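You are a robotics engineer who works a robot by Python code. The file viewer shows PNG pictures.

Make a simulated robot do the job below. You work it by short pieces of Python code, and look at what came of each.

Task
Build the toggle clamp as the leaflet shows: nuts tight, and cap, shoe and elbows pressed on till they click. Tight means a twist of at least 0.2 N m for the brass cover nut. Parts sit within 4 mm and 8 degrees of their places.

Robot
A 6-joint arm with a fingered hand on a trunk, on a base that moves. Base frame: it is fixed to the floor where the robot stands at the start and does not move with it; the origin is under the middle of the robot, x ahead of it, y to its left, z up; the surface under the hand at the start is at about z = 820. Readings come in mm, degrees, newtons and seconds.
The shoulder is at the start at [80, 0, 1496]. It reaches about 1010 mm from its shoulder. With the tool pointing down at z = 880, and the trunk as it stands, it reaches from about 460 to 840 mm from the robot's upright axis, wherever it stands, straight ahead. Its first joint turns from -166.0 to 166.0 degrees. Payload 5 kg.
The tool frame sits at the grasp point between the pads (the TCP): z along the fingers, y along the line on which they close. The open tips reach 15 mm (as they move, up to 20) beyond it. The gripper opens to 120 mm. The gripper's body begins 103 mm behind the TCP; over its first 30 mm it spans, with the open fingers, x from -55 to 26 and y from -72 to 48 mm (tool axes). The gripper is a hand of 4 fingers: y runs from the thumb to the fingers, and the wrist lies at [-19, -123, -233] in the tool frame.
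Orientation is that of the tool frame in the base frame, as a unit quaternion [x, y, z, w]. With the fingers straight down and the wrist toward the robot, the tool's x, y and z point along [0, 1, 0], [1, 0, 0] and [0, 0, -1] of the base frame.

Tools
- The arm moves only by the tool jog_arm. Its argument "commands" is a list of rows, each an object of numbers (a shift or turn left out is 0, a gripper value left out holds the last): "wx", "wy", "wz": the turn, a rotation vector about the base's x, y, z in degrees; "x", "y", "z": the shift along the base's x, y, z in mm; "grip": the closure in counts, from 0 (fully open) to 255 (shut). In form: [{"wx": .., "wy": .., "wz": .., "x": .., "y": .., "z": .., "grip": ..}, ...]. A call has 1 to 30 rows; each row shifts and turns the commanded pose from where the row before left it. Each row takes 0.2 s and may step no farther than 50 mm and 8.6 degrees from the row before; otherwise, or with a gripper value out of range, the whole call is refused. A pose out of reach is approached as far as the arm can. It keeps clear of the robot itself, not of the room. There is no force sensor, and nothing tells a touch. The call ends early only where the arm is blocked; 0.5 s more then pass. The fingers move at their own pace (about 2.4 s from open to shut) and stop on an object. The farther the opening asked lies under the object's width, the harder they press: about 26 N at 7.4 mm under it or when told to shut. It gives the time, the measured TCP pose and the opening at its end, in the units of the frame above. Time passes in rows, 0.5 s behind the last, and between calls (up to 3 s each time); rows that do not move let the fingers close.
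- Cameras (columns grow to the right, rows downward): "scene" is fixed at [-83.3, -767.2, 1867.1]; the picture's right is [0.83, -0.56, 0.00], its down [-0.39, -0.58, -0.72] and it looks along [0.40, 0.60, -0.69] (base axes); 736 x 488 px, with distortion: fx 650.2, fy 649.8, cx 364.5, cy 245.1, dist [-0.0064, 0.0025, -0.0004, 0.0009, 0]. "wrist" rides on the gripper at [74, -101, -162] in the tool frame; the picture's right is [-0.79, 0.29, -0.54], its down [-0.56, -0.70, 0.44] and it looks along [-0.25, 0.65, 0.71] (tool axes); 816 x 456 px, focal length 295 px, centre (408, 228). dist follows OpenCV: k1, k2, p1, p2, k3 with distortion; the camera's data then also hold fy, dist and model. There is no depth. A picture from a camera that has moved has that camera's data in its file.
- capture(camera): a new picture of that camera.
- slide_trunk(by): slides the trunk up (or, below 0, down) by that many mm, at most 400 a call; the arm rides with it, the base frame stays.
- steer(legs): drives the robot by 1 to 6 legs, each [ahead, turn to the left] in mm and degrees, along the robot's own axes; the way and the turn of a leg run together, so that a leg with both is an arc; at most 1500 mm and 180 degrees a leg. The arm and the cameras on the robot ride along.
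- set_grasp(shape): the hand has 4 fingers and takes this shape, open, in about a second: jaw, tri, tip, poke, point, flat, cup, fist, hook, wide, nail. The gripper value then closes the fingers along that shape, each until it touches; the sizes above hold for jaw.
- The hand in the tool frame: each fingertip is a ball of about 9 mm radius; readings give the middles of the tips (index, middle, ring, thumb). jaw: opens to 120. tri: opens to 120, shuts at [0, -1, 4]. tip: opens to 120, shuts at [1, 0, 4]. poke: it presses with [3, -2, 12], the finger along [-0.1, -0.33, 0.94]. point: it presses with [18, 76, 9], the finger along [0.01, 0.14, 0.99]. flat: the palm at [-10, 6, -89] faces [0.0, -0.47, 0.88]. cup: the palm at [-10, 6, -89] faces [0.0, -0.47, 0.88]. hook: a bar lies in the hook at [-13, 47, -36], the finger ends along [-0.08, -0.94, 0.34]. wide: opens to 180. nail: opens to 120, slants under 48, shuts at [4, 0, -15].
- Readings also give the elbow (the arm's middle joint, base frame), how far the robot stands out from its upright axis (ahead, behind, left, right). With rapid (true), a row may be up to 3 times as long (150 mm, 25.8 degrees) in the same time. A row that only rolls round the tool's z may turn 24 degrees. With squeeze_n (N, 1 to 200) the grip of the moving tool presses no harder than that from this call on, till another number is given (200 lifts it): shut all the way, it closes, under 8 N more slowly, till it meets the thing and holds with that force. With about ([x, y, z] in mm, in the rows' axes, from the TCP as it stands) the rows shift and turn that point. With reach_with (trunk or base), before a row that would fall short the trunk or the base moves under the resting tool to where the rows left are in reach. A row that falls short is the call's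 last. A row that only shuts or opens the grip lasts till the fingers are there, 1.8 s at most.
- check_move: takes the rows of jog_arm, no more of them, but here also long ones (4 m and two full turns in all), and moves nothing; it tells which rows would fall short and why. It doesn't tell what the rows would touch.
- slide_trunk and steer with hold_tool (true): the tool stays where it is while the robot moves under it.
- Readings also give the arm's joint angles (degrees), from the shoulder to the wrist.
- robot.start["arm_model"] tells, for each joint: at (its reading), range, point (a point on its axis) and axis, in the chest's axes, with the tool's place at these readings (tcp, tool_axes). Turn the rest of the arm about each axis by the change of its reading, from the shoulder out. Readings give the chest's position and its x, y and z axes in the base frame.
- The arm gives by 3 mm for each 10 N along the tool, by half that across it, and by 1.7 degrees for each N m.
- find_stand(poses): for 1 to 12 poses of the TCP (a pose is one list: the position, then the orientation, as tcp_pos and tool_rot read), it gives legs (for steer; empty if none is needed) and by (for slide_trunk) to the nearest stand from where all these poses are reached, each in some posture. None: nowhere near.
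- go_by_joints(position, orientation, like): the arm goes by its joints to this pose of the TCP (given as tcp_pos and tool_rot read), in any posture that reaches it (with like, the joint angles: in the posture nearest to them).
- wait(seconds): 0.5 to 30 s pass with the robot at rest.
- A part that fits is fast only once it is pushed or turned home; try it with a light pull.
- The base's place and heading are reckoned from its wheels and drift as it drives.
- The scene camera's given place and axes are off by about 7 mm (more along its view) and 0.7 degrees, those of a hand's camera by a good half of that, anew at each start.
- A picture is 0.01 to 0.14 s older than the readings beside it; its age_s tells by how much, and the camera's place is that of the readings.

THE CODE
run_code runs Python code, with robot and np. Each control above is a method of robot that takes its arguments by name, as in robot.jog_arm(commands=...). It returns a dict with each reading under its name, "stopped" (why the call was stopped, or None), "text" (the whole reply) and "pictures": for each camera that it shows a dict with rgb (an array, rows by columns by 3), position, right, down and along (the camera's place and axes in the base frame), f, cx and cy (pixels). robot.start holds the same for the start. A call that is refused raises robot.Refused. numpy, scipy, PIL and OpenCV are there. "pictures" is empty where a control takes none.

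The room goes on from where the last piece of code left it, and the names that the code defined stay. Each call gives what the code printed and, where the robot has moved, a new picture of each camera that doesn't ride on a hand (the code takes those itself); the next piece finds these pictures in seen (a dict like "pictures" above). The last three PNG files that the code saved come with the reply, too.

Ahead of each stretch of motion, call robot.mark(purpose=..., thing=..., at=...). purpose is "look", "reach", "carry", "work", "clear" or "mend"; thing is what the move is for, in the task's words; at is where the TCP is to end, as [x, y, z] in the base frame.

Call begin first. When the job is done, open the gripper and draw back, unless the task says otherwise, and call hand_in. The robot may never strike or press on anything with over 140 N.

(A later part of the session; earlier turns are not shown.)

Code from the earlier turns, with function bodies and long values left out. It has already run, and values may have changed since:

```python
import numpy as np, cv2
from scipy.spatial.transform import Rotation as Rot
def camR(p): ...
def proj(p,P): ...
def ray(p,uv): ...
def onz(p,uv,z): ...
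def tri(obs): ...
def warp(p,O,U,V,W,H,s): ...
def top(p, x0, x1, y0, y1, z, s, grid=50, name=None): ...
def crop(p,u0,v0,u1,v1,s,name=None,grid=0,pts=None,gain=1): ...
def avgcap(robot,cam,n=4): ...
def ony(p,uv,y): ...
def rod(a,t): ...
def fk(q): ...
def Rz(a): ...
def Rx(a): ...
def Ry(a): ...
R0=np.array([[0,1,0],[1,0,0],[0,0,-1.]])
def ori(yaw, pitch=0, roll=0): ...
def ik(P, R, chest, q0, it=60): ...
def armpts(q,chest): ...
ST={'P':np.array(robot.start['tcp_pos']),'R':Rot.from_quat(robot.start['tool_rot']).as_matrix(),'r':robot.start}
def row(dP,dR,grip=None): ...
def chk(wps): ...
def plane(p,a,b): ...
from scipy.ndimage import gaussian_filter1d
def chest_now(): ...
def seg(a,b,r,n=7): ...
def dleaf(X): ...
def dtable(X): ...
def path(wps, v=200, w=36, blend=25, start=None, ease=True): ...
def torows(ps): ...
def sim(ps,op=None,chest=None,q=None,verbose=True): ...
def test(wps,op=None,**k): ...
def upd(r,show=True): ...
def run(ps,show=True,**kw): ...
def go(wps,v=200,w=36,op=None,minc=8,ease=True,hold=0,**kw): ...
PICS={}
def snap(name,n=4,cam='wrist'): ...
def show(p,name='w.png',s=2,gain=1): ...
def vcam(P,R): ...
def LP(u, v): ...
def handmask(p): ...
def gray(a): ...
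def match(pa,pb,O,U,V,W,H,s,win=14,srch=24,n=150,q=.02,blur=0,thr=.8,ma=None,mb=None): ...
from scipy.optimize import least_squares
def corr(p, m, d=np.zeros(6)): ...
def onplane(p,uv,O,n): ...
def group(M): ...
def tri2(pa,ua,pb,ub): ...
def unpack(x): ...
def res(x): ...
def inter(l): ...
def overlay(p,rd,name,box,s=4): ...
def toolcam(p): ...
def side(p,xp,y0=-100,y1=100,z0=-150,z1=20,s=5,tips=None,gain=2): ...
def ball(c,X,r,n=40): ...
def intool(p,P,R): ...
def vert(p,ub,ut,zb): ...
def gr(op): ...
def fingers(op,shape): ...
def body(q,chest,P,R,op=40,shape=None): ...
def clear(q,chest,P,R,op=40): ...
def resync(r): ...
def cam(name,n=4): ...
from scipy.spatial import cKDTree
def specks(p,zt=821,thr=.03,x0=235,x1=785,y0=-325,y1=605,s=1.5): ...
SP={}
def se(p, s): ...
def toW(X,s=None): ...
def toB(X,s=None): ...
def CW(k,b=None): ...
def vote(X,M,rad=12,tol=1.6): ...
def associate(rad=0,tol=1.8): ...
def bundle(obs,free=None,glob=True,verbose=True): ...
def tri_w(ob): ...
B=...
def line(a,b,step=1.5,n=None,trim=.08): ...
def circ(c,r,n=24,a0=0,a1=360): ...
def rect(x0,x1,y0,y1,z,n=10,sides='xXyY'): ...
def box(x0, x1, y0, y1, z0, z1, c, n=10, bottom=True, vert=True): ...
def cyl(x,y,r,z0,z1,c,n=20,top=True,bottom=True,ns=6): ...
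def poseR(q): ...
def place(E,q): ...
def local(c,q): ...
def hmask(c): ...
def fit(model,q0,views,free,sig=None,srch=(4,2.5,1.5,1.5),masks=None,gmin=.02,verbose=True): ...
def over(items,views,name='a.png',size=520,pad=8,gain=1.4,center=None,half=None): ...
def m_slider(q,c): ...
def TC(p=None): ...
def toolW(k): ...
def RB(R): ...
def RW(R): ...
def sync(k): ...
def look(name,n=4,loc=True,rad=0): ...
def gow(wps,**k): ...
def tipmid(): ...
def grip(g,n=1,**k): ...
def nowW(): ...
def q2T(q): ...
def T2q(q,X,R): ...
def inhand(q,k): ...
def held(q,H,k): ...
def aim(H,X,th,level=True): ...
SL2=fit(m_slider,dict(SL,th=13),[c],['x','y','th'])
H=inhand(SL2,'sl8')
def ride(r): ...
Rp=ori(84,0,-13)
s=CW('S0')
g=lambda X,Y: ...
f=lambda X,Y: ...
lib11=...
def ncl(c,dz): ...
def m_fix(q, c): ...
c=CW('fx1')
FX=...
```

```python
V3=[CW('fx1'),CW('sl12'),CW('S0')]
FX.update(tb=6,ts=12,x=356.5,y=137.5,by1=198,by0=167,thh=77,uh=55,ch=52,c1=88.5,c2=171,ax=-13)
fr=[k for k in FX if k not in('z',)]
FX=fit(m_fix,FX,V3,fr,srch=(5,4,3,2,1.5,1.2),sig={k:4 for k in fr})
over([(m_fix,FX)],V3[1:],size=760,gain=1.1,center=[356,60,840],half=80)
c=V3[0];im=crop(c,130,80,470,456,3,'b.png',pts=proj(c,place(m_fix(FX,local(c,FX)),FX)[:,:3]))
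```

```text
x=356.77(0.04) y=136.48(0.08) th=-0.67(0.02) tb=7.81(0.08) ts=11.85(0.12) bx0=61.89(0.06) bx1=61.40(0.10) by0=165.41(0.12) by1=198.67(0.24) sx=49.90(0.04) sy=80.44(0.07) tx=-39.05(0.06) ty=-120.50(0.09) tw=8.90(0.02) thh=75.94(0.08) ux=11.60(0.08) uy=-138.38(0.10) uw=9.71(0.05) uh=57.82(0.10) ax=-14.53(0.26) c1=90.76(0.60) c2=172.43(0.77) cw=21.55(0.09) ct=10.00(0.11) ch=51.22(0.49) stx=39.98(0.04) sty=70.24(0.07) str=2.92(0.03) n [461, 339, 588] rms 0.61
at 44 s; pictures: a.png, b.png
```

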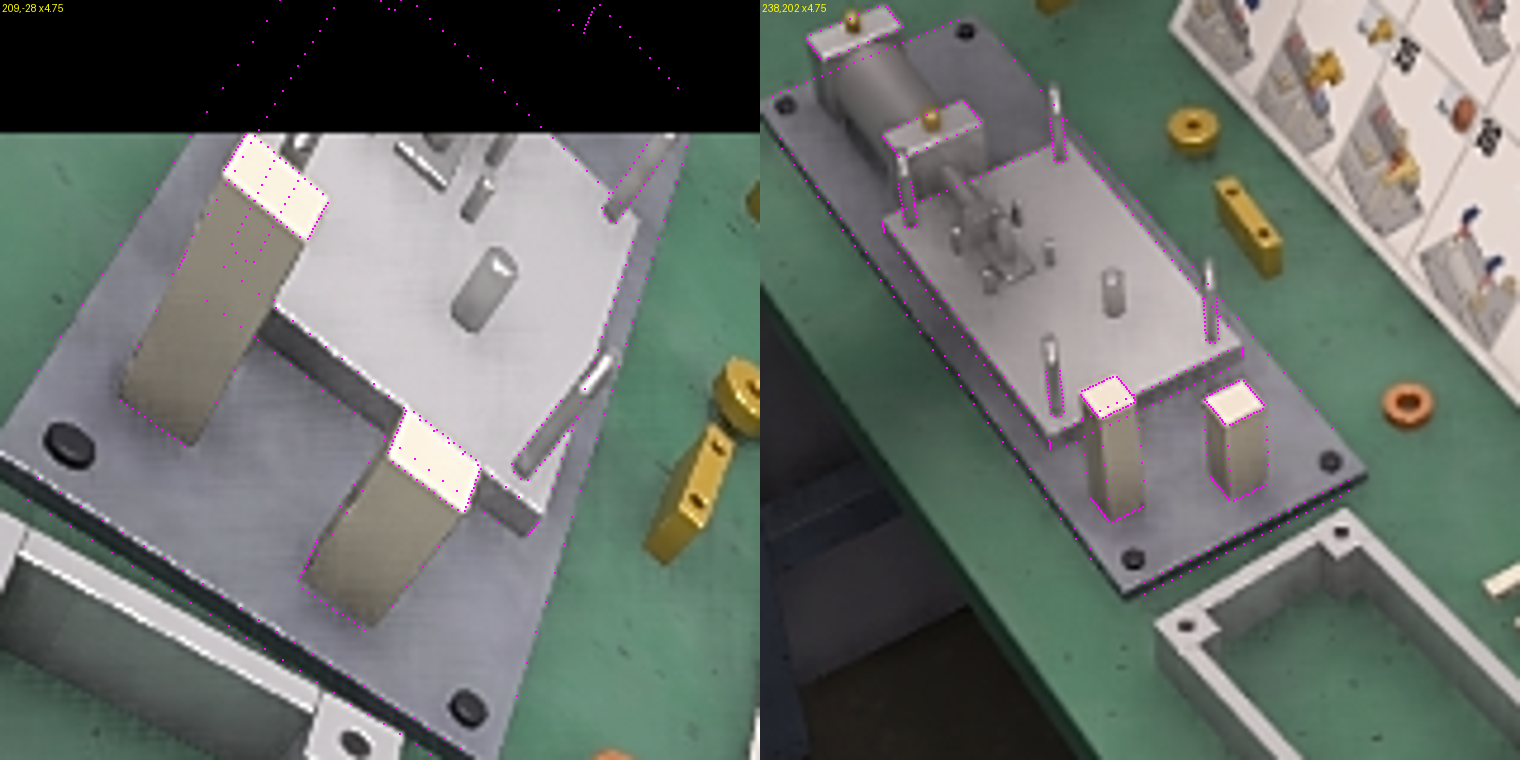

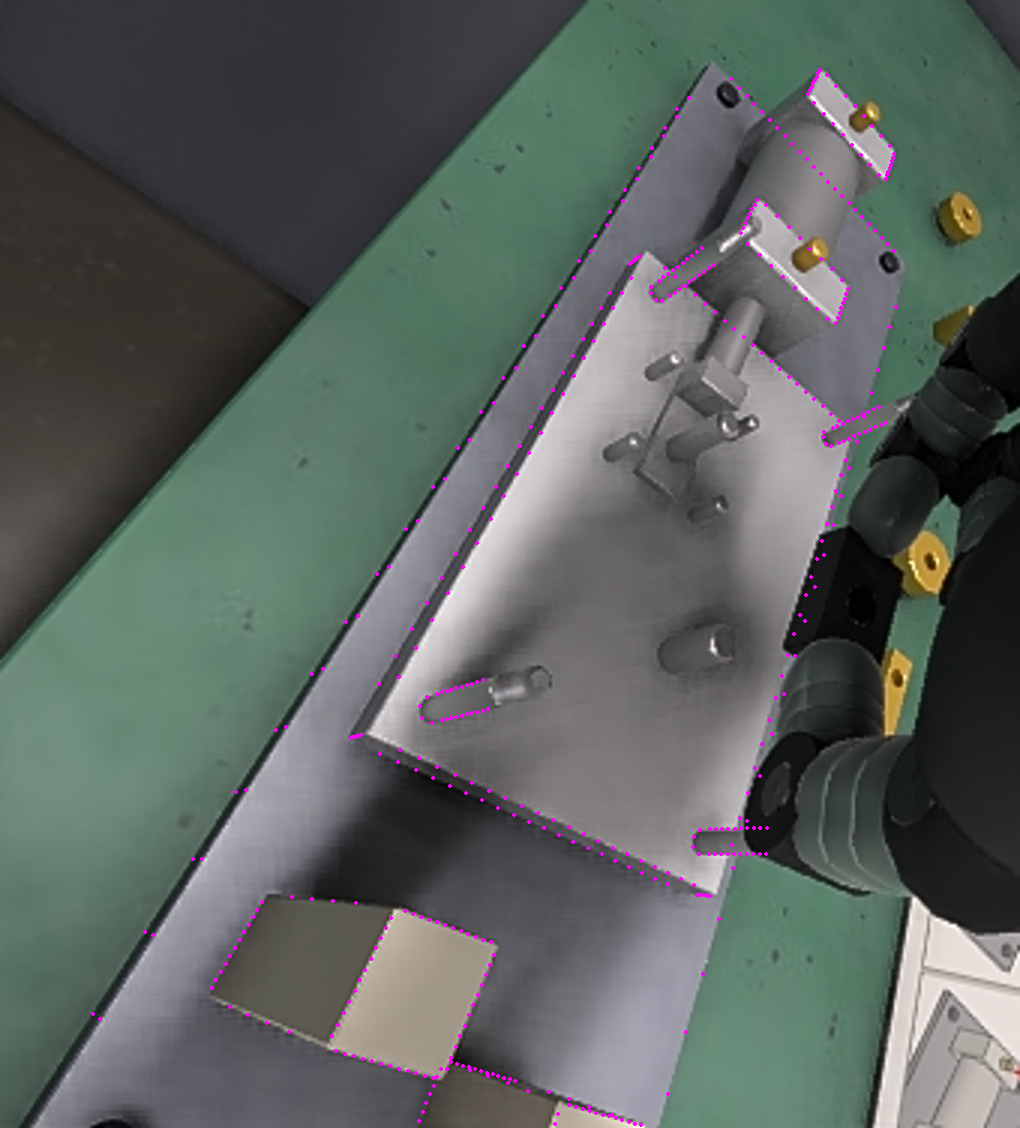

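```python
FX.update(tb=8,ts=12,sx=50,sy=80,stx=40,sty=70,str=3,tw=9,uw=10,cw=22,ct=10,ch=52,c1=90,c2=172,uh=58,thh=76)
FX=fit(m_fix,FX,V3,['x','y','z','th','bx0','bx1','by0','by1','tx','ty','ux','uy','ax','c1','c2'],srch=(1.5,1.2))
def F2W(v,F=None):
    F=F or FX;return poseR(F)@np.array(v,float)+[F['x'],F['y'],F['z']]
def W2F(X,F=None):
    F=F or FX;return (np.array(X,float)-[F['x'],F['y'],F['z']])@poseR(F)
c=CW('fx1');zs=FX['z']+20
for n_,b,t,dz in [('d nl',g(822,733),g(877,695),0),('d nr',g(724,920),g(779,886),0),('d fr',g(922,1062),g(982,1032),0),('spin',g(880,915),g(1003,853),2),('piv',(357,297),(370.5,294),0),('stud nr',(275.5,316),(309.5,306),0),('stud nl',g(835,547),g(1060,380),0)]:
    Bp,h=vert(c,np.array(b),np.array(t),zs+dz);print(n_,W2F(Bp),h)
Bp,h=vert(c,g(872,768),g(937,742),zs+2);print('block',W2F(Bp),h,[W2F(onz(c,u,zs+2+h)) for u in[g(937,742),g(1022,812),g(1043,765),g(963,692)]])
print('tongue',[W2F(onz(c,u,zs+2)) for u in[g(785,958),g(885,1030),g(875,775)]])
print('rod top',W2F(ony(c,g(1062,560),F2W([0,80,0])[1])))
def m_pin(q,c): return np.r_[cyl(0,0,q['r'],0,q['h']-q.get('ch',2),c,n=16,top=False,ns=10),circ((0,0,q['h']),q['r']-q.get('cr',1),12)]
crop(c,325,190,395,260,14,'a.png',gain=1.0,grid=10);
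```

```text
x=356.72(0.03) y=136.08(0.03) z=821.96(0.05) th=-0.65(0.01) bx0=61.83(0.05) bx1=61.37(0.08) by0=165.05(0.10) by1=198.96(0.21) tx=-39.01(0.05) ty=-120.05(0.04) ux=11.69(0.07) uy=-138.25(0.05) ax=-14.81(0.10) c1=90.35(0.15) c2=171.80(0.18) n [460, 336, 587] rms 0.67
d nl [-29.65  43.12  20.  ] 12.75
d nr [-30.06  11.02  20.  ] 12.5
d fr [ 1.88 11.07 20.  ] 12.75
spin [-12.61  24.07  22.  ] 25.25
piv [ 14.36 -27.93  20.  ] 18.25
stud nr [-38.93 -69.53  20.  ] 47.25
stud nl [-39.82  69.89  20.  ] 48.25
block [-22.15  42.13  22.  ] 13.0 [array([-20.95,  41.55,  35.  ]), array([-6.04, 41.5 , 35.  ]), array([-5.8 , 50.21, 35.  ]), array([-20.54,  51.  ,  35.  ])]
tongue [array([-21.73,  10.41,  22.  ]), array([-5.63, 10.42, 22.  ]), array([-21.36,  41.53,  22.  ])]
rod top [-16.21  79.82  37.27]
at 44 s; pictures: a.png
```

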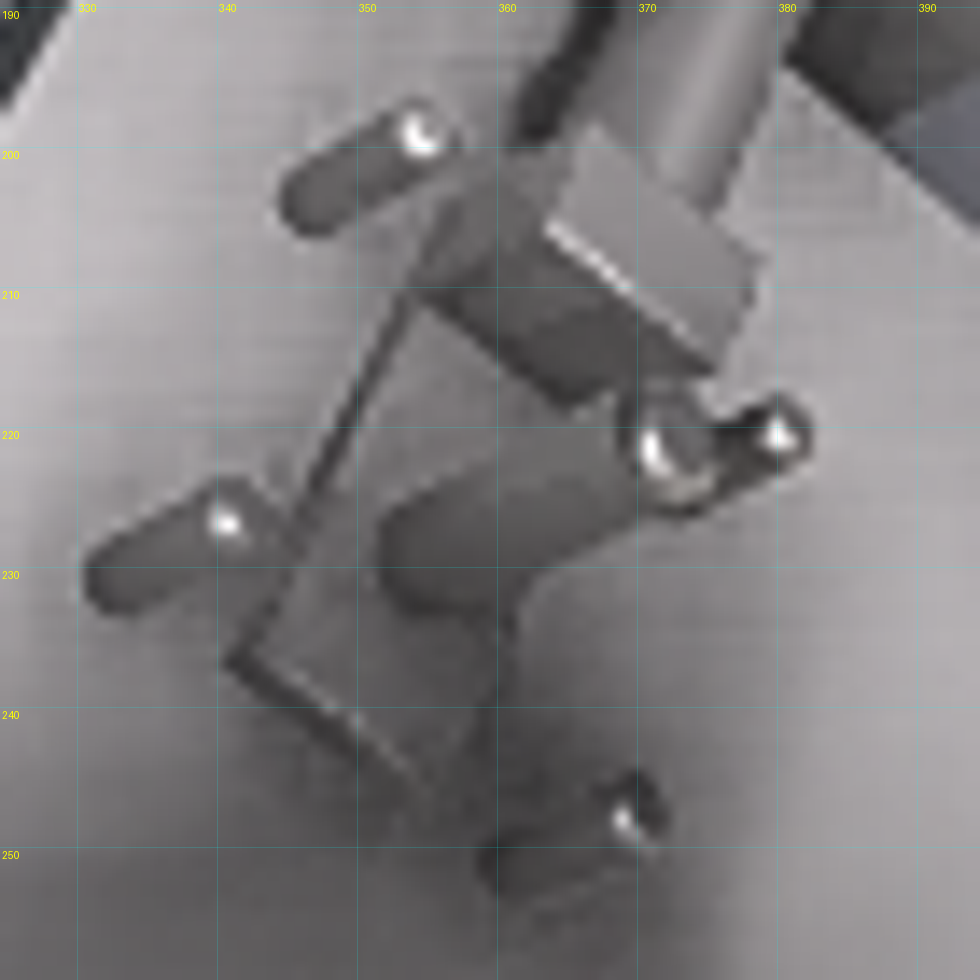

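```python
lib12=r'''
def locate(k,models,srch=(3,2,1.5),use_specks=True,verbose=True):
    # refine the camera of picture k against known models (list of (model,q)) and the table specks
    d0=B['d'].get(k,np.zeros(6));p=PICS[k];L=np.sqrt(p['rgb'].astype(np.float32)/255+.01);c=CW(k);M=hmask(c)
    if 'extra' in p:M=M|p['extra']
    E=np.concatenate([place(m(q,local(c,q)),q) for m,q in models]);d=d0.copy()
    sp=None
    if use_specks and k in SP and len(SP[k]):
        X=onz(c,SP[k][:,:2],B['tz'])[:,:2];Mp=B['map'][B['cnt']>2];dd,j=cKDTree(Mp).query(X);ok=dd<1.8
        if ok.sum():sp=(SP[k][ok,:2],np.c_[Mp[j[ok]],np.full(ok.sum(),B['tz'])])
    cam=lambda d:se(corr(p,B['mount'],d),B['seg'][p.get('seg',0)])
    for sr in srch:
        c=cam(d);ok,u,n,w=edges(c,L,M,E,sr)
        def f(d):
            c=cam(d);r=(((proj(c,E[:,:3])-u)*n).sum(1)*w)[ok]/.5
            if sp is not None:r=np.r_[r,(proj(c,sp[1])-sp[0]).ravel()/.5]
            r=np.sign(r)*np.sqrt(np.log1p(r*r));return np.r_[r,d/np.array([.6,.6,.6,.12,.12,.12])]
        s=least_squares(f,d);d=s.x
    B['d'][k]=d
    if verbose:print('locate',k,d,'n',int(ok.sum()),0 if sp is None else len(sp[0]),'rms %.2f'%np.sqrt(np.mean(s.fun**2)))
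    return CW(k)
def edges(c,L,M,e,sr,gmin=.02):
    uv=proj(c,e[:,:3]);t=proj(c,e[:,:3]+.1*e[:,3:])-uv;t/=np.linalg.norm(t,axis=1,keepdims=True)+1e-9;n=np.c_[-t[:,1],t[:,0]]
    s=np.arange(-sr-.5,sr+.51,.125);pr=0
    for o in(-.7,0,.7):
        P=(uv[:,None]+o*t[:,None]+s[None,:,None]*n[:,None]).astype(np.float32);pr=pr+cv2.remap(L,P[...,0],P[...,1],cv2.INTER_CUBIC,borderMode=cv2.BORDER_REPLICATE)/3
    g=np.linalg.norm(pr[:,8:]-pr[:,:-8],axis=2);g=gaussian_filter1d(g,2,axis=1);ss=s[4:-4]
    pk=np.zeros_like(g,bool);pk[:,1:-1]=(g[:,1:-1]>=g[:,2:])&(g[:,1:-1]>g[:,:-2])
    sc=np.where(pk,np.sqrt(g)*np.exp(-ss**2/(2*(sr*.7)**2)),0);j=sc.argmax(1);gg=g[np.arange(len(j)),j]
    H,W=M.shape;ui=np.round(np.clip(uv,-9,9999)).astype(int);ins=(ui[:,0]>2)&(ui[:,0]<W-3)&(ui[:,1]>2)&(ui[:,1]<H-3)&((e[:,:3]-c['position'])@c['along']>20)
    ok=ins&(sc.max(1)>0)&(gg>gmin);ok[ins]&=M[ui[ins,1],ui[ins,0]]==0
    return ok,uv+ss[j][:,None]*n,n,np.minimum(1,gg/.06)
def F2W(v,F=None):
    F=F or FX;return poseR(F)@np.array(v,float)+[F['x'],F['y'],F['z']]
def W2F(X,F=None):
    F=F or FX;return (np.array(X,float)-[F['x'],F['y'],F['z']])@poseR(F)
def atF(v,**k):
    X=F2W(v);return dict(dict(x=X[0],y=X[1],z=X[2],th=FX['th']),**k)
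def m_pin(q,c): return np.r_[cyl(0,0,q['r'],0,q['h']-q.get('ch',2),c,n=16,top=False,ns=10),circ((0,0,q['h']),q['r']-q.get('cr',1),12)]
def rep(q,n=''): print(n,'F',W2F([q['x'],q['y'],q['z']]),'th %.1f rx %.1f ry %.1f'%(q.get('th',0)-FX['th'],q.get('rx',0),q.get('ry',0)))
# obstacles on the fixture, in its frame: ('b',x0,x1,y0,y1,top) or ('c',x,y,r,top)
OBS={'base':('b',-62,62,-165,199,8),'sub':('b',-50,50,-80,80,20),'postT':('b',-48,-30,-129,-111,76),'postS':('b',2,22,-148,-128,58),
 'cyl':('b',-36,8,80,182,52),'port1':('c',-14,90,4,63),'port2':('c',-14,172,4,63),'rod':('b',-22,-6,40,80,37),'spin':('c',-14,23,4,50),'piv':('c',14,-28,5,40)}
for a in(-1,1):
    for b in(-1,1):OBS['stud%+d%+d'%(a,b)]=('c',40*a,70*b,3,69);OBS['dow%+d%+d'%(a,b)]=('c',-14+16*a,27+16*b,2.5,34)
def dobs(o,X):
    if o[0]=='b':h=np.hypot(max(o[1]-X[0],X[0]-o[2],0),max(o[3]-X[1],X[1]-o[4],0))
    else:h=max(np.hypot(X[0]-o[1],X[1]-o[2])-o[3],0)
    return np.hypot(h,max(X[2]-o[-1],0))
FN=['idx%d'%(i//5) for i in range(15)]+['thb%d'%(i//5) for i in range(15)]+['mid']*15+['ring']*15
def fclear(P,R,op,shape=None,skip=(),n=4):
    S=[(W2F(P+R@X),r) for X,r in fingers(op,shape or ST['shape'])]
    L=sorted((min((dobs(o,X)-r,FN[i]) for i,(X,r) in enumerate(S))+(k,)) for k,o in OBS.items() if k not in skip)
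    return [(round(float(d),1),f,k) for d,f,k in L[:n]]
'''
open('lib12.py','w').write(lib12);exec(lib12)
c=locate('fx1',[(m_fix,FX)])
q=held(SL2,H,'fx1');rep(q);SG=dict(x=.7,y=.7,z=.4,th=3,rx=2,ry=4)
q=fit(m_slider,q,[c],['x','y','z','th','rx','ry'],srch=(3,2,1.5),sig=SG);rep(q);H2=inhand(q,'fx1');print(H[0],H2[0])
over([(m_slider,q)],[c],gain=2.2,pad=12)
for z in (56,42,38):
    P,R=aim(H2,F2W([-14,23,z]),FX['th']);print(P,Rot.from_matrix(R0.T@Rz(-84)@R).as_euler('XYZ',degrees=True),fclear(P,R,27),fclear(P,R,35))
```

```text
locate fx1 [-0.33  0.19 -0.24 -0.09 -0.07  0.03] n 463 7 rms 0.53
 F [ 10.69 -30.01  85.82] th 0.2 rx -0.2 ry 0.6
x=366.45(0.29) y=105.23(0.26) z=907.84(0.32) th=-1.21(0.42) rx=0.82(0.66) ry=1.22(0.54) n [59] rms 0.94
 F [ 10.09 -30.74  85.88] th -0.6 rx 0.8 ry 1.2
[ 2.93  1.18 -5.75] [ 3.44  0.4  -5.92]
[347.7  158.3  873.07] [  0.89 -14.19  -0.53] [(6.6, 'idx1', 'port1'), (8.5, 'idx1', 'cyl'), (10.6, 'idx1', 'stud-1+1'), (13.9, 'idx2', 'spin')] [(3.6, 'idx1', 'port1'), (6.0, 'idx1', 'cyl'), (11.5, 'idx1', 'stud-1+1'), (17.1, 'idx2', 'spin')]
[347.7  158.3  859.07] [  0.89 -14.19  -0.53] [(-1.4, 'idx0', 'port1'), (-0.2, 'idx1', 'cyl'), (4.0, 'idx2', 'rod'), (7.5, 'idx0', 'stud-1+1')] [(-3.2, 'idx1', 'cyl'), (-3.0, 'idx1', 'port1'), (3.9, 'idx2', 'rod'), (7.9, 'idx0', 'stud-1+1')]
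[347.7  158.3  855.07] [  0.89 -14.19  -0.53] [(-3.7, 'idx0', 'port1'), (-2.9, 'idx1', 'cyl'), (0.0, 'idx2', 'rod'), (5.0, 'idx0', 'stud-1+1')] [(-5.0, 'idx0', 'port1'), (-4.7, 'idx1', 'cyl'), (-0.1, 'idx2', 'rod'), (5.5, 'idx0', 'stud-1+1')]
at 44 s; pictures: a.png
```

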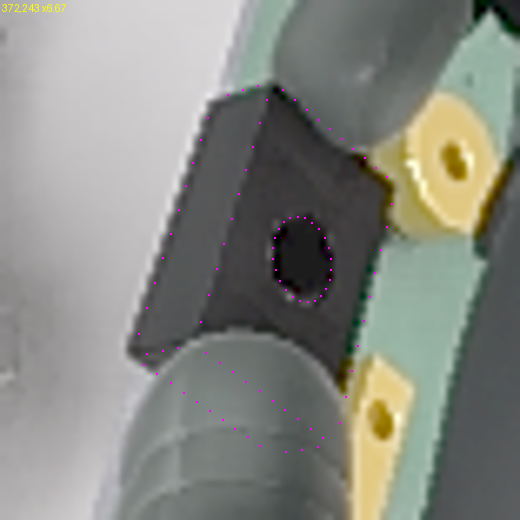

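```python
sync('fx1')
P,R=aim(H2,F2W([-14,23,56]),FX['th']);R2=R@Rx(-2.5);P=F2W([-14,23,56])-R2@H2[0];R=R2
gow([(P+[3,-8,14],R),(P,R)],v=[90,45],op=26,hold=1)
c=look('fx2',8);c=locate('fx2',[(m_fix,FX)])
q=held(q,H2,'fx2');rep(q);q=fit(m_slider,q,[c],['x','y','z','th','rx','ry'],srch=(2,1.5),sig=dict(SG,x=.4,y=.4,z=.3));rep(q)
PN=fit(m_pin,atF([-14,23,24],r=3.8,h=26),[CW('fx1')],['x','y','r','h'],srch=(1.5,1));rep(PN)
over([(m_slider,q),(m_pin,PN)],[c,CW('fx1')],gain=1.5,size=700,center=F2W([-14,23,45]),half=45)
```

```text
sync [2.73 0.2  0.01] [-0.29  0.14 -0.06]
sim rows 8 ikerr 0.0 {'leaf': (131, 'fing', 0), 'wall': (372, 'fing', 0), 'table': (121, 'hand', 7), 'q2': (22, 'col', 5)} q [ -5.67  -2.9    0.   112.97  35.07 -88.49 -78.16]
t 45.4 tcp [346.1 160.8 873. ] err [-0.81  2.34 -0.32] [ 0.36 -0.04  0.02] open 25.2 q [-5.6, -3.0, 0.0, 112.9, 35.4, -88.4, -78.2] chest [-131.2, -0.6, 1429.0]  
obs {'fx2': 21} rms 0.50
  fx2 [-0.49 -0.51 -0.58  0.08 -0.03  0.11]
 seg 1 [ 0.83  0.12 -0.28  0.01]
locate fx2 [-0.78 -0.75 -0.96  0.01  0.09 -0.01] n 221 20 rms 0.66
 F [-14.51  24.28  56.68] th 0.7 rx 2.7 ry -0.2
x=342.10(0.22) y=160.37(0.20) z=878.61(0.22) th=-0.50(0.40) rx=2.76(0.66) ry=0.97(0.52) n [59] rms 0.94
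 F [-14.89  24.12  56.65] th 0.1 rx 2.8 ry 1.0
x=342.88(0.14) y=159.23(0.20) r=3.89(0.07) h=26.13(0.32) n [37] rms 0.73
 F [-14.1   22.99  24.  ] th 0.0 rx 0.0 ry 0.0
at 45 s; pictures: scene, a.png
```

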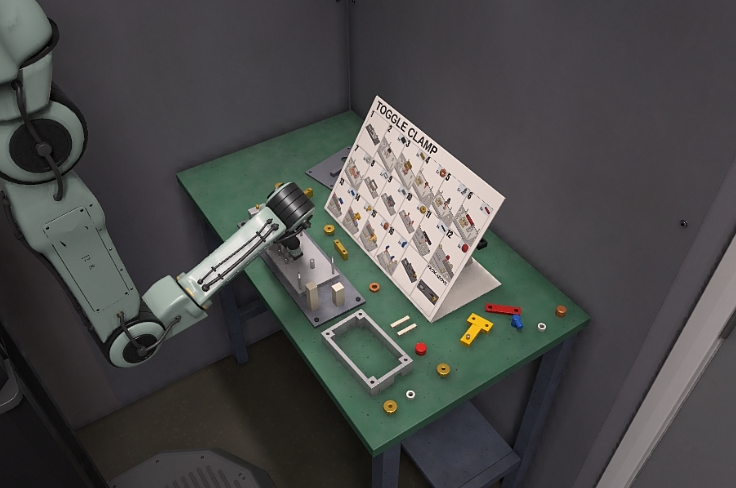

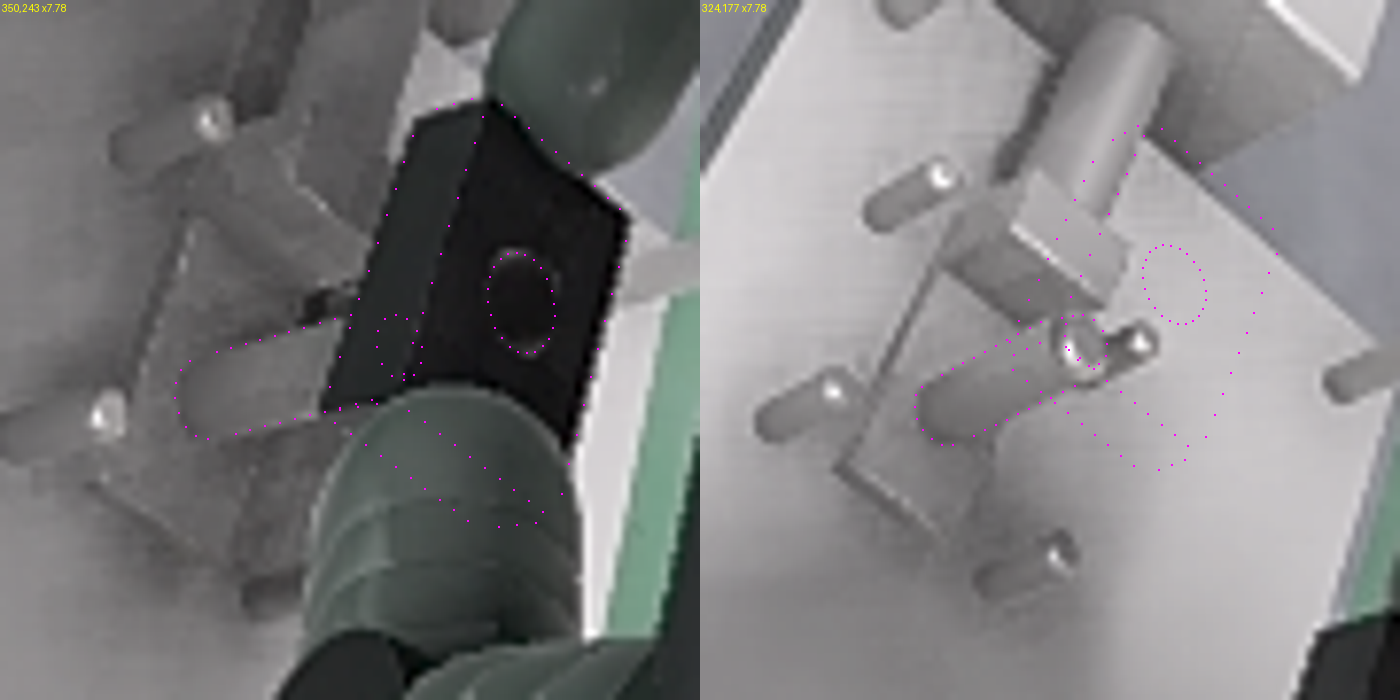

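```python
lib13=r'''
def shift(dW,dth=0,about=None,v=30,n=None,grip=None,hold=0,dR=None,**kw):
    # small relative move in world axes
    P,R=ST['P'],ST['R'];d=Rz(-B['seg'][ST['seg']][3])@np.asarray(dW,float);dR=Rz(dth) if dR is None else dR
    A=P if about is None else toB(about);P2=A+dR@(P-A)+d
    n=n or max(1,int(np.ceil(np.linalg.norm(P2-P)/(v*.2))),int(np.ceil(np.degrees(Rot.from_matrix(dR).magnitude())/6)))
    rv=Rot.from_matrix(dR).as_rotvec();ps=[]
    for t in np.arange(1,n+1)/n:
        r=Rot.from_rotvec(rv*t).as_matrix();ps.append((A+r@(P-A)+d*t,r@R,grip))
    return run(ps+[ps[-1]]*hold,**kw)
def xyz(q): return np.array([q['x'],q['y'],q['z']])
def check(name,model,q,Hh,extra=[],free=['x','y','z','th','rx','ry'],sig=None,srch=(2,1.5),n=4,half=45,gain=1.5,scene=False,size=600):
    p=snap(name,n);p['seg']=ST['seg'];SP[name]=specks(CW(name),B['tz'],thr=.02)
    q0=held(q,Hh,name);c=CW(name)
    uv=proj(c,place(model(q0,local(c,q0)),q0)[:,:3]);m=np.zeros((456,816),np.uint8);cv2.fillConvexPoly(m,cv2.convexHull(uv.astype(np.int32)),255);p['extra']=cv2.dilate(m,np.ones((5,5)))
    c=locate(name,FIXM+extra);q0=held(q,Hh,name);rep(q0,'held')
    q1=fit(model,q0,[c],free,srch=srch,sig=sig or dict(x=.5,y=.5,z=.3,th=2,rx=1.5,ry=2));rep(q1,'seen')
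    over([(model,q1)]+extra,[c]+([corr(avgcap(robot,'scene',8),B['scene'])] if scene else []),gain=gain,size=size,center=xyz(q1),half=half)
    return q1
FIXM=[(m_fix,FX)]
'''
open('lib13.py','w').write(lib13);exec(lib13)
H3=inhand(q,'fx2')
shift(F2W([-14.05,23,51.5])-xyz(q),hold=1)
q=check('fx3',m_slider,q,H3,[(m_pin,PN)])
```

```text
t 45.8 tcp [346.8 158.7 867.4] err [-0.94  1.37 -0.77] [ 0.38  0.21 -0.09] open 25.2 q [-5.4, -3.1, 0.0, 112.1, 35.6, -87.7, -78.9] chest [-131.0, -0.6, 1429.0]  
locate fx3 [-0.11 -0.41  0.1  -0.11  0.07 -0.09] n 227 19 rms 0.59
held F [-14.23  23.05  51.13] th 0.1 rx 2.8 ry 0.9
x=342.55(0.23) y=159.08(0.22) z=873.21(0.24) th=-0.65(0.40) rx=3.18(0.61) ry=0.97(0.51) n [60] rms 0.96
seen F [-14.43  22.84  51.25] th -0.0 rx 3.2 ry 1.0
at 46 s; pictures: scene, a.png
```

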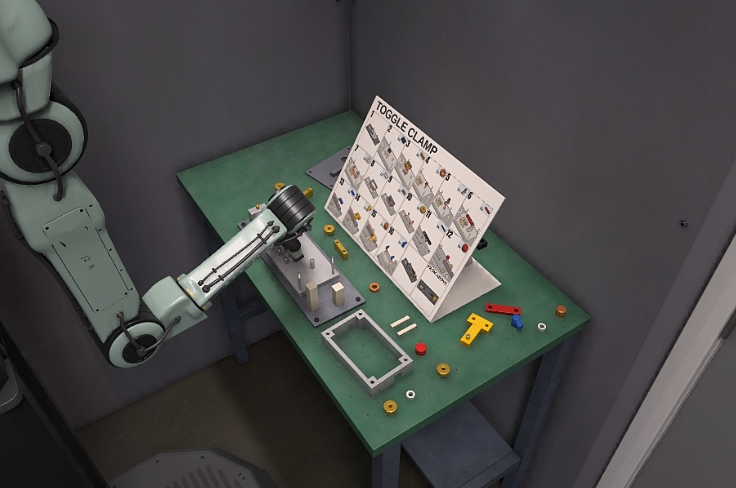

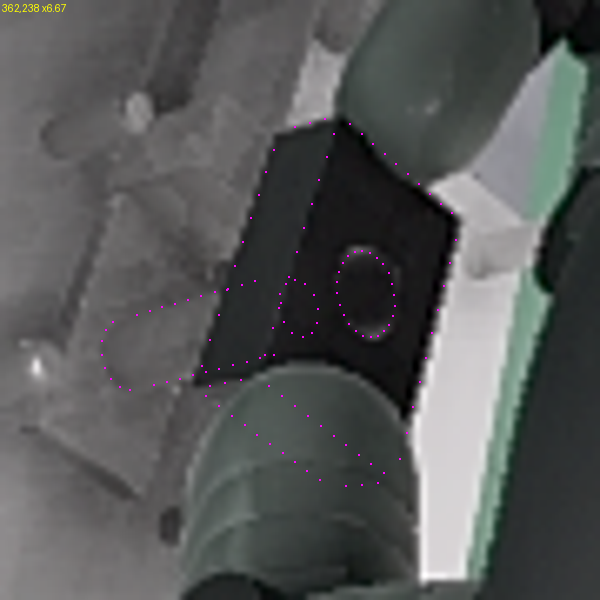

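```python
shift([.25,0,-10],v=18)
q=check('fx4',m_slider,q,H3,[(m_pin,PN)],scene=True);print(ST['r']['fingertips'])
```

```text
t 46.9 tcp [347.7 158.7 860.2] err [-0.29  1.37  2.03] [ 0.34 -0.04  0.13] open 24.9 q [-5.3, -3.2, 0.0, 110.9, 35.6, -86.7, -79.8] chest [-131.4, -0.9, 1429.1]  
locate fx4 [-0.29 -1.32 -0.07 -0.04  0.02 -0.17] n 207 19 rms 0.62
held F [-13.07  22.68  43.38] th 0.2 rx 2.8 ry 0.8
x=343.14(0.24) y=158.98(0.22) z=865.08(0.24) th=-2.10(0.48) rx=1.71(0.61) ry=1.67(0.72) n [48] rms 1.00
seen F [-13.84  22.75  43.12] th -1.5 rx 1.7 ry 1.7
[[3.5, 20.6, -15.2], [-10.9, -4.1, -63.9], [-32.7, -7.5, -74.2], [3.6, -23.1, -16.7]]
at 47 s; pictures: scene, a.png
```

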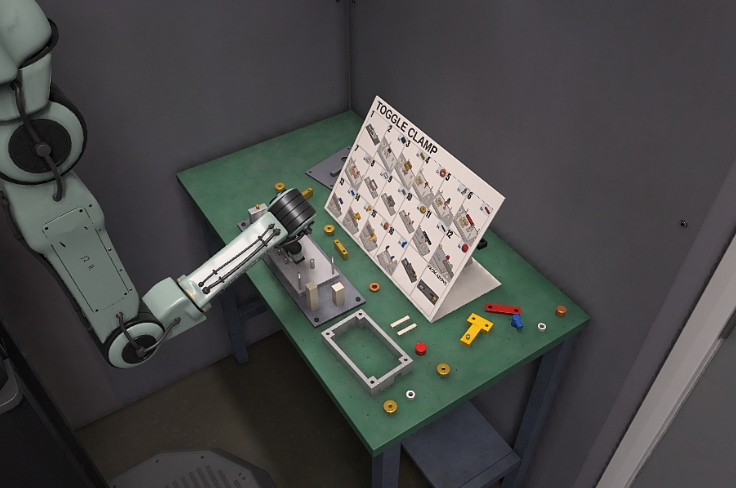

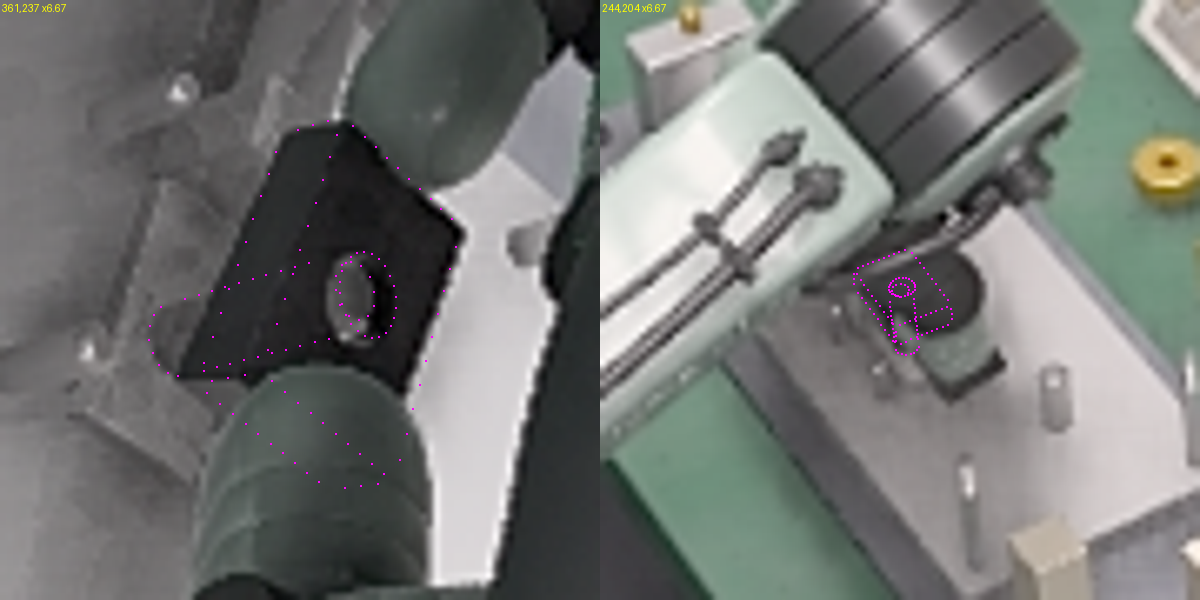

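```python
c=CW('fx4');q=fit(m_slider,dict(q,th=-9,x=342.6,rx=1,ry=2),[c],['x','y','z','th','rx','ry'],srch=(4,3,2,1.5),sig=dict(x=.7,y=.7,z=.7,th=6,rx=3,ry=4));rep(q)
over([(m_slider,q),(m_pin,PN)],[c],gain=1.8,size=600,center=xyz(q),half=40)
```

```text
x=342.14(0.35) y=158.72(0.33) z=864.99(0.38) th=-3.24(0.42) rx=8.54(0.70) ry=1.53(0.66) n [60] rms 0.93
 F [-14.84  22.47  43.03] th -2.6 rx 8.5 ry 1.5
at 47 s; pictures: a.png
```

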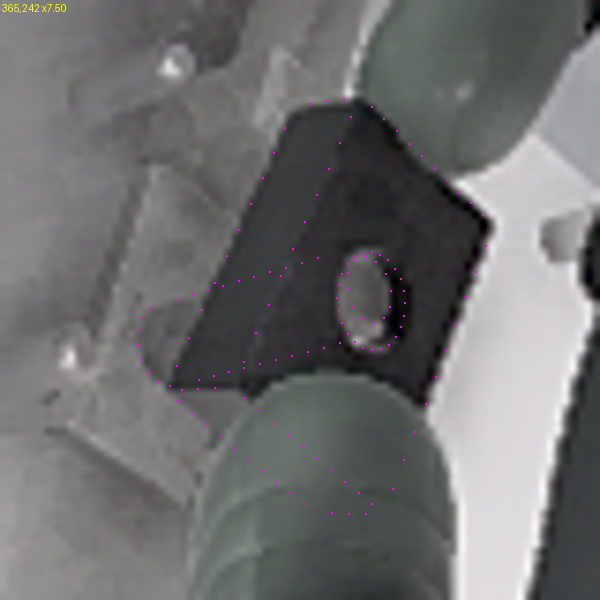

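```python
robot.mark(purpose='clear',thing='black slider',at=list(toB(F2W([-10,20,95]))))
P,R=ST['P'],ST['R']
run([(P+[0,0,2],R,None),(P+[0,0,2.5],R,gr(35)),(P+[0,0,3],R,gr(35)),(P+[0,0,3],R,gr(35))])
p=snap('fx5');p['seg']=1;c=locate('fx5',FIXM)
SLf=atF([-14,23,24],W=20.2,L=29.8,H=8.5,r=4.25)
q=fit(m_slider,SLf,[c],['x','y','z','th'],srch=(3,2,1.5),sig=dict(x=.5,y=.5,z=2,th=6));rep(q)
over([(m_slider,q)],[c],gain=1.8,size=600,center=xyz(q),half=45)
```

```text
t 48.8 tcp [347.5 158.9 860.6] err [-0.49  1.57 -0.57] [ 0.36 -0.04  0.02] open 34.6 q [-5.3, -3.2, 0.0, 111.0, 35.6, -86.7, -79.7] chest [-131.1, -0.6, 1429.0]  
locate fx5 [-0.03 -1.15 -0.31  0.03 -0.08 -0.13] n 204 0 rms 0.60
x=342.88(0.26) y=158.61(0.23) z=847.18(0.36) th=0.26(0.41) n [77] rms 0.91
 F [-14.09  22.37  25.22] th 0.9 rx 0.0 ry 0.0
at 49 s; pictures: scene, a.png
```

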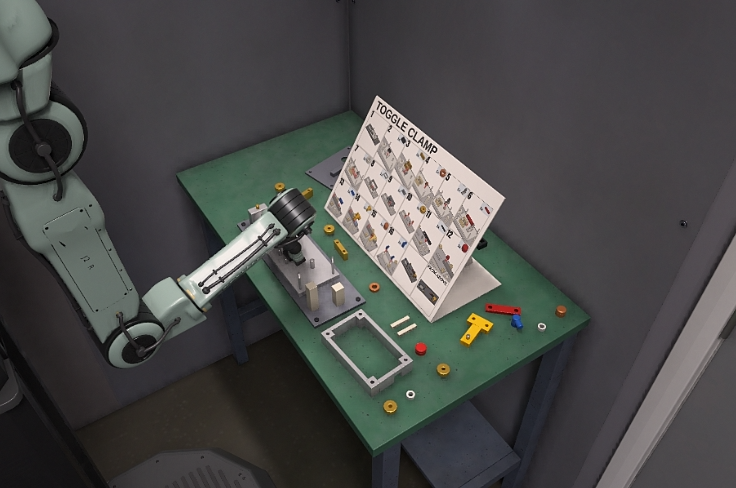

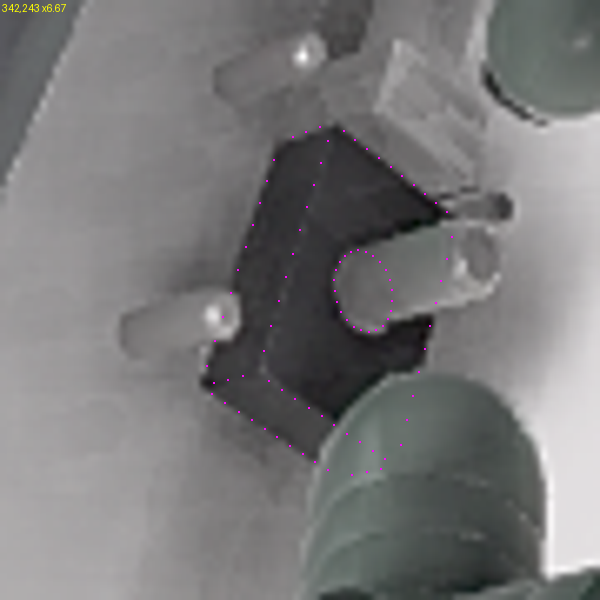

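```python
def m_guide(q,c): return np.r_[box(-q['W']/2,q['W']/2,-q['L']/2,q['L']/2,0,q['H'],c,n=14),circ((0,16,q['H']),q['r'],12),circ((0,-16,q['H']),q['r'],12)]
GA=fit(m_guide,dict(x=450.5,y=121,z=B['tz'],th=-4,W=10,L=50,H=21,r=3),[CW('S0'),CW('sl12')],['x','y','th','W','L','H','r'])
sync('fx5');P,R=nowW()
robot.mark(purpose='reach',thing='brass guide',at=[450,101,843])
gow([(P+[0,-3,40],R),((425,105,915),ori(-3))],v=[120,160],w=40,op=35)
upd(robot.set_grasp(shape='tip'));ST['shape']='tip'
c=look('ga1',6);c=locate('ga1',FIXM);show(c,s=1.6)
GA=fit(m_guide,GA,[c,CW('S0'),CW('sl12')],['x','y','th','W','L','H','r']);over([(m_guide,GA)],[c,CW('sl12')],size=450)
```

```text
x=451.70(0.09) y=123.91(0.20) th=-5.55(0.22) W=10.03(0.14) L=50.39(0.28) H=21.18(0.17) r=2.48(0.12) n [120, 119] rms 0.44
sync [-0.11  1.03  0.05] [0.35 0.02 0.11]
sim rows 15 ikerr 0.0 {'leaf': (61, 'fing', 14), 'wall': (286, 'fing', 14), 'table': (116, 'hand', 0), 'q2': (21, 'col', 8)} q [-14.82   0.95   0.   117.08 -10.69 -82.51  15.77]
t 52.3 tcp [424.3 105.2 914.9] err [ 0.13  0.32 -0.38] [-0.16  0.   -0.07] open 34.5 q [-14.8, 1.0, 0.0, 117.1, -10.7, -82.6, 15.6] chest [-131.2, -0.5, 1429.0]  
t 53.2 tcp [424.6 105.  915.3] err [0.43 0.12 0.02] [-0.24  0.09 -0.07] open 118.5 q [-14.7, 1.0, 0.0, 117.1, -10.7, -82.7, 15.7] chest [-131.1, -0.6, 1429.0]  
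obs {'ga1': 37} rms 0.51
  ga1 [-0.55  0.39 -0.56  0.03 -0.03 -0.05]
 seg 1 [ 0.79  0.12 -0.29  0.02]
locate ga1 [-0.65 -1.14 -0.81 -0.18 -0.04 -0.12] n 228 27 rms 0.70
x=451.66(0.05) y=123.35(0.04) th=-5.17(0.15) W=9.98(0.09) L=49.76(0.09) H=21.59(0.08) r=2.78(0.06) n [120, 120, 119] rms 0.51
at 53 s; pictures: scene, w.png, a.png
```

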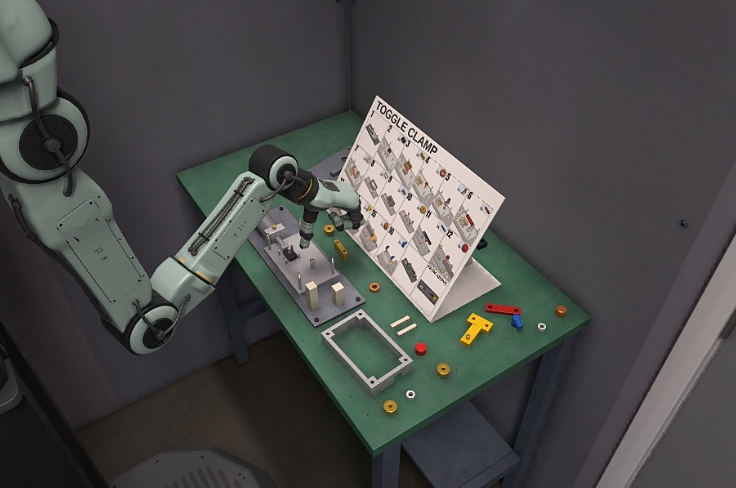

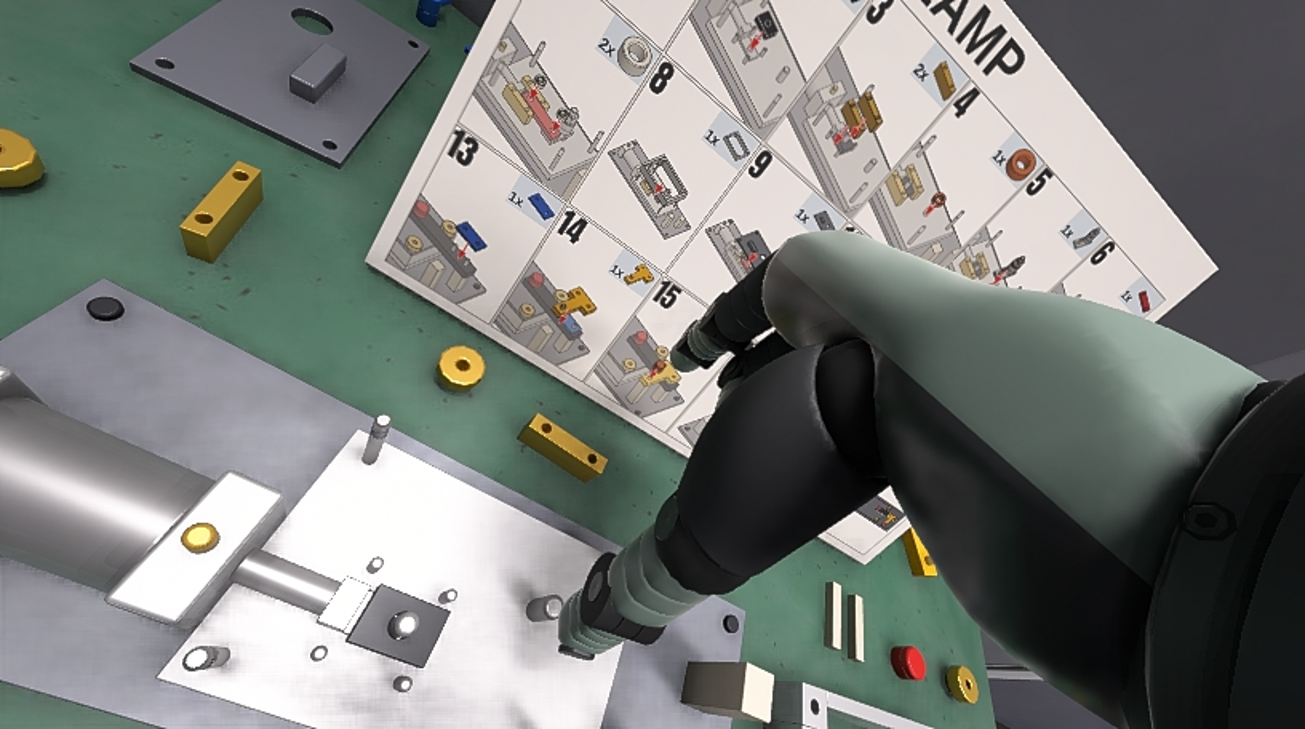

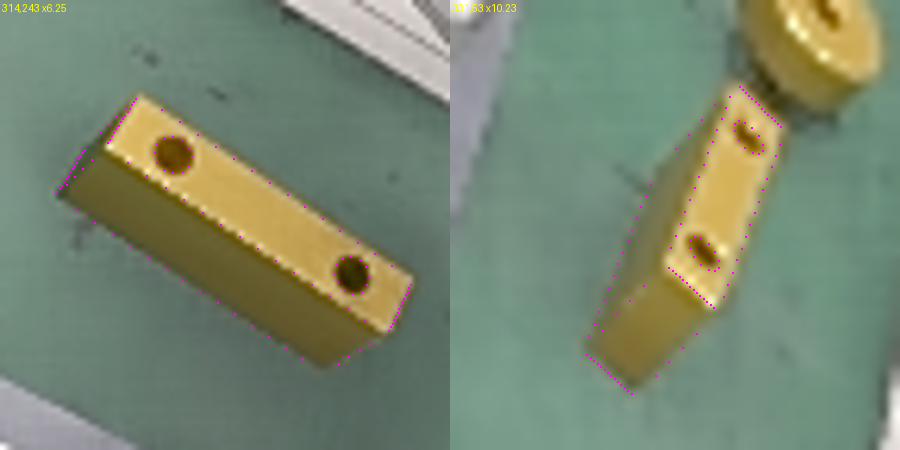

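```python
for k in ('fx3','fx4'):SP.pop(k,None)
bundle(associate(0,1.8))
VV=[CW(k) for k in('ga1','fx1','sl12','S0')]
FX=fit(m_fix,FX,VV,['x','y','z','th','bx0','bx1','by0','by1','tx','ty','ux','uy','ax','c1','c2','ch','thh','uh','sx','sy','stx','sty'],srch=(2,1.5,1.2));FIXM=[(m_fix,FX)]
for k in('ga1','fx1','sl12'):locate(k,FIXM,srch=(1.5,1.2))
VV=[CW(k) for k in('ga1','fx1','sl12')];PINS={}
for n_,v,r_,h,vs in [('dnl',(-30,43,20),2.5,14,VV[:2]),('dnr',(-30,11,20),2.5,14,VV[:2]),('dfl',(2,43,20),2.5,14,VV[:1]),('dfr',(2,11,20),2.5,14,VV),('piv',(12,-30,20),5,22,VV),('snl',(-40,70,20),3,49,VV[:2]),('sfl',(40,70,20),3,49,VV[:1]),('port1',(-14,90,52),4,11,VV[:2]),('port2',(-14,172,52),4,11,VV[1:2])]:
    PINS[n_]=fit(m_pin,atF(v,r=r_,h=h,ch=1.5,cr=.6),vs,['x','y','r','h'],srch=(2.5,1.5,1),verbose=False);q=PINS[n_];print(n_,W2F(xyz(q)),'r %.2f h %.1f'%(q['r'],q['h']))
c=VV[0];crop(c,90,250,390,450,5,'a.png',pts=np.concatenate([proj(c,place(m_pin(q,local(c,q)),q)[:,:3]) for q in PINS.values()]),gain=.7);
```

```text
obs {'S0': 124, 'W0': 23, 'behind': 28, 'read1': 28, 'read2': 13, 'read3': 19, 'sl1': 28, 'sl2': 19, 'sl3': 15, 'sl4': 53, 'sl5': 54, 'sl6': 21, 'sl7': 15, 'sl8': 17, 'sl9': 20, 'sl11': 29, 'sl12': 61, 'fx1': 39, 'fx2': 24, 'ga1': 38} rms 0.50
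mount [ 2.22 -0.74 -4.86 -0.19 -0.34  0.  ] [0.36 0.36 0.52 0.04 0.04 0.04] tz 822.04 +-0.55 
scene [ 5.82 -7.44  9.19 -0.79 -0.24  0.09] [ 7.22 -0.51 -0.13]
  sl9 [ 0.76  0.15  0.06 -0.03  0.05  0.02]
  sl11 [ 0.07 -0.84  0.08  0.01 -0.    0.01]
  sl12 [ 0.23 -0.2   0.34 -0.03  0.06  0.02]
  fx1 [-0.15  0.64  0.11 -0.1  -0.01  0.04]
  fx2 [-0.22 -0.16 -0.36  0.04  0.03  0.09]
  ga1 [-0.32  0.06 -0.11  0.02 -0.01 -0.04]
 seg 1 [ 0.27  0.4  -0.29  0.05]
x=356.57(0.03) y=135.86(0.03) z=822.10(0.06) th=-0.68(0.01) bx0=61.63(0.04) bx1=61.43(0.06) by0=164.78(0.09) by1=198.97(0.09) tx=-38.81(0.05) ty=-119.69(0.04) ux=11.88(0.05) uy=-137.89(0.05) ax=-14.17(0.05) c1=91.26(0.08) c2=173.25(0.25) ch=51.14(0.14) thh=75.70(0.09) uh=57.20(0.09) sx=49.70(0.03) sy=79.76(0.04) stx=40.04(0.03) sty=69.72(0.04) n [224, 452, 340, 586] rms 0.68
locate ga1 [-0.24 -0.12 -0.16  0.01 -0.02 -0.05] n 223 26 rms 0.44
locate fx1 [-0.09  0.45  0.05 -0.13 -0.03  0.01] n 452 32 rms 0.45
locate sl12 [ 0.46 -0.16  0.44 -0.02  0.02 -0.01] n 339 37 rms 0.49
dnl [-30.14  42.85  20.  ] r 2.39 h 13.4
dnr [-30.09  10.93  20.  ] r 2.40 h 13.8
dfl [ 2.03 42.62 20.  ] r 2.44 h 15.6
dfr [ 1.86 10.82 20.  ] r 2.29 h 14.6
piv [ 11.97 -30.09  20.  ] r 4.90 h 22.5
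snl [-40.04  69.89  20.  ] r 3.02 h 48.6
sfl [39.95 69.66 20.  ] r 2.83 h 49.4
port1 [-14.45  90.54  52.  ] r 3.81 h 10.3
port2 [-13.86 173.68  52.  ] r 3.81 h 8.9
at 53 s; pictures: a.png
```

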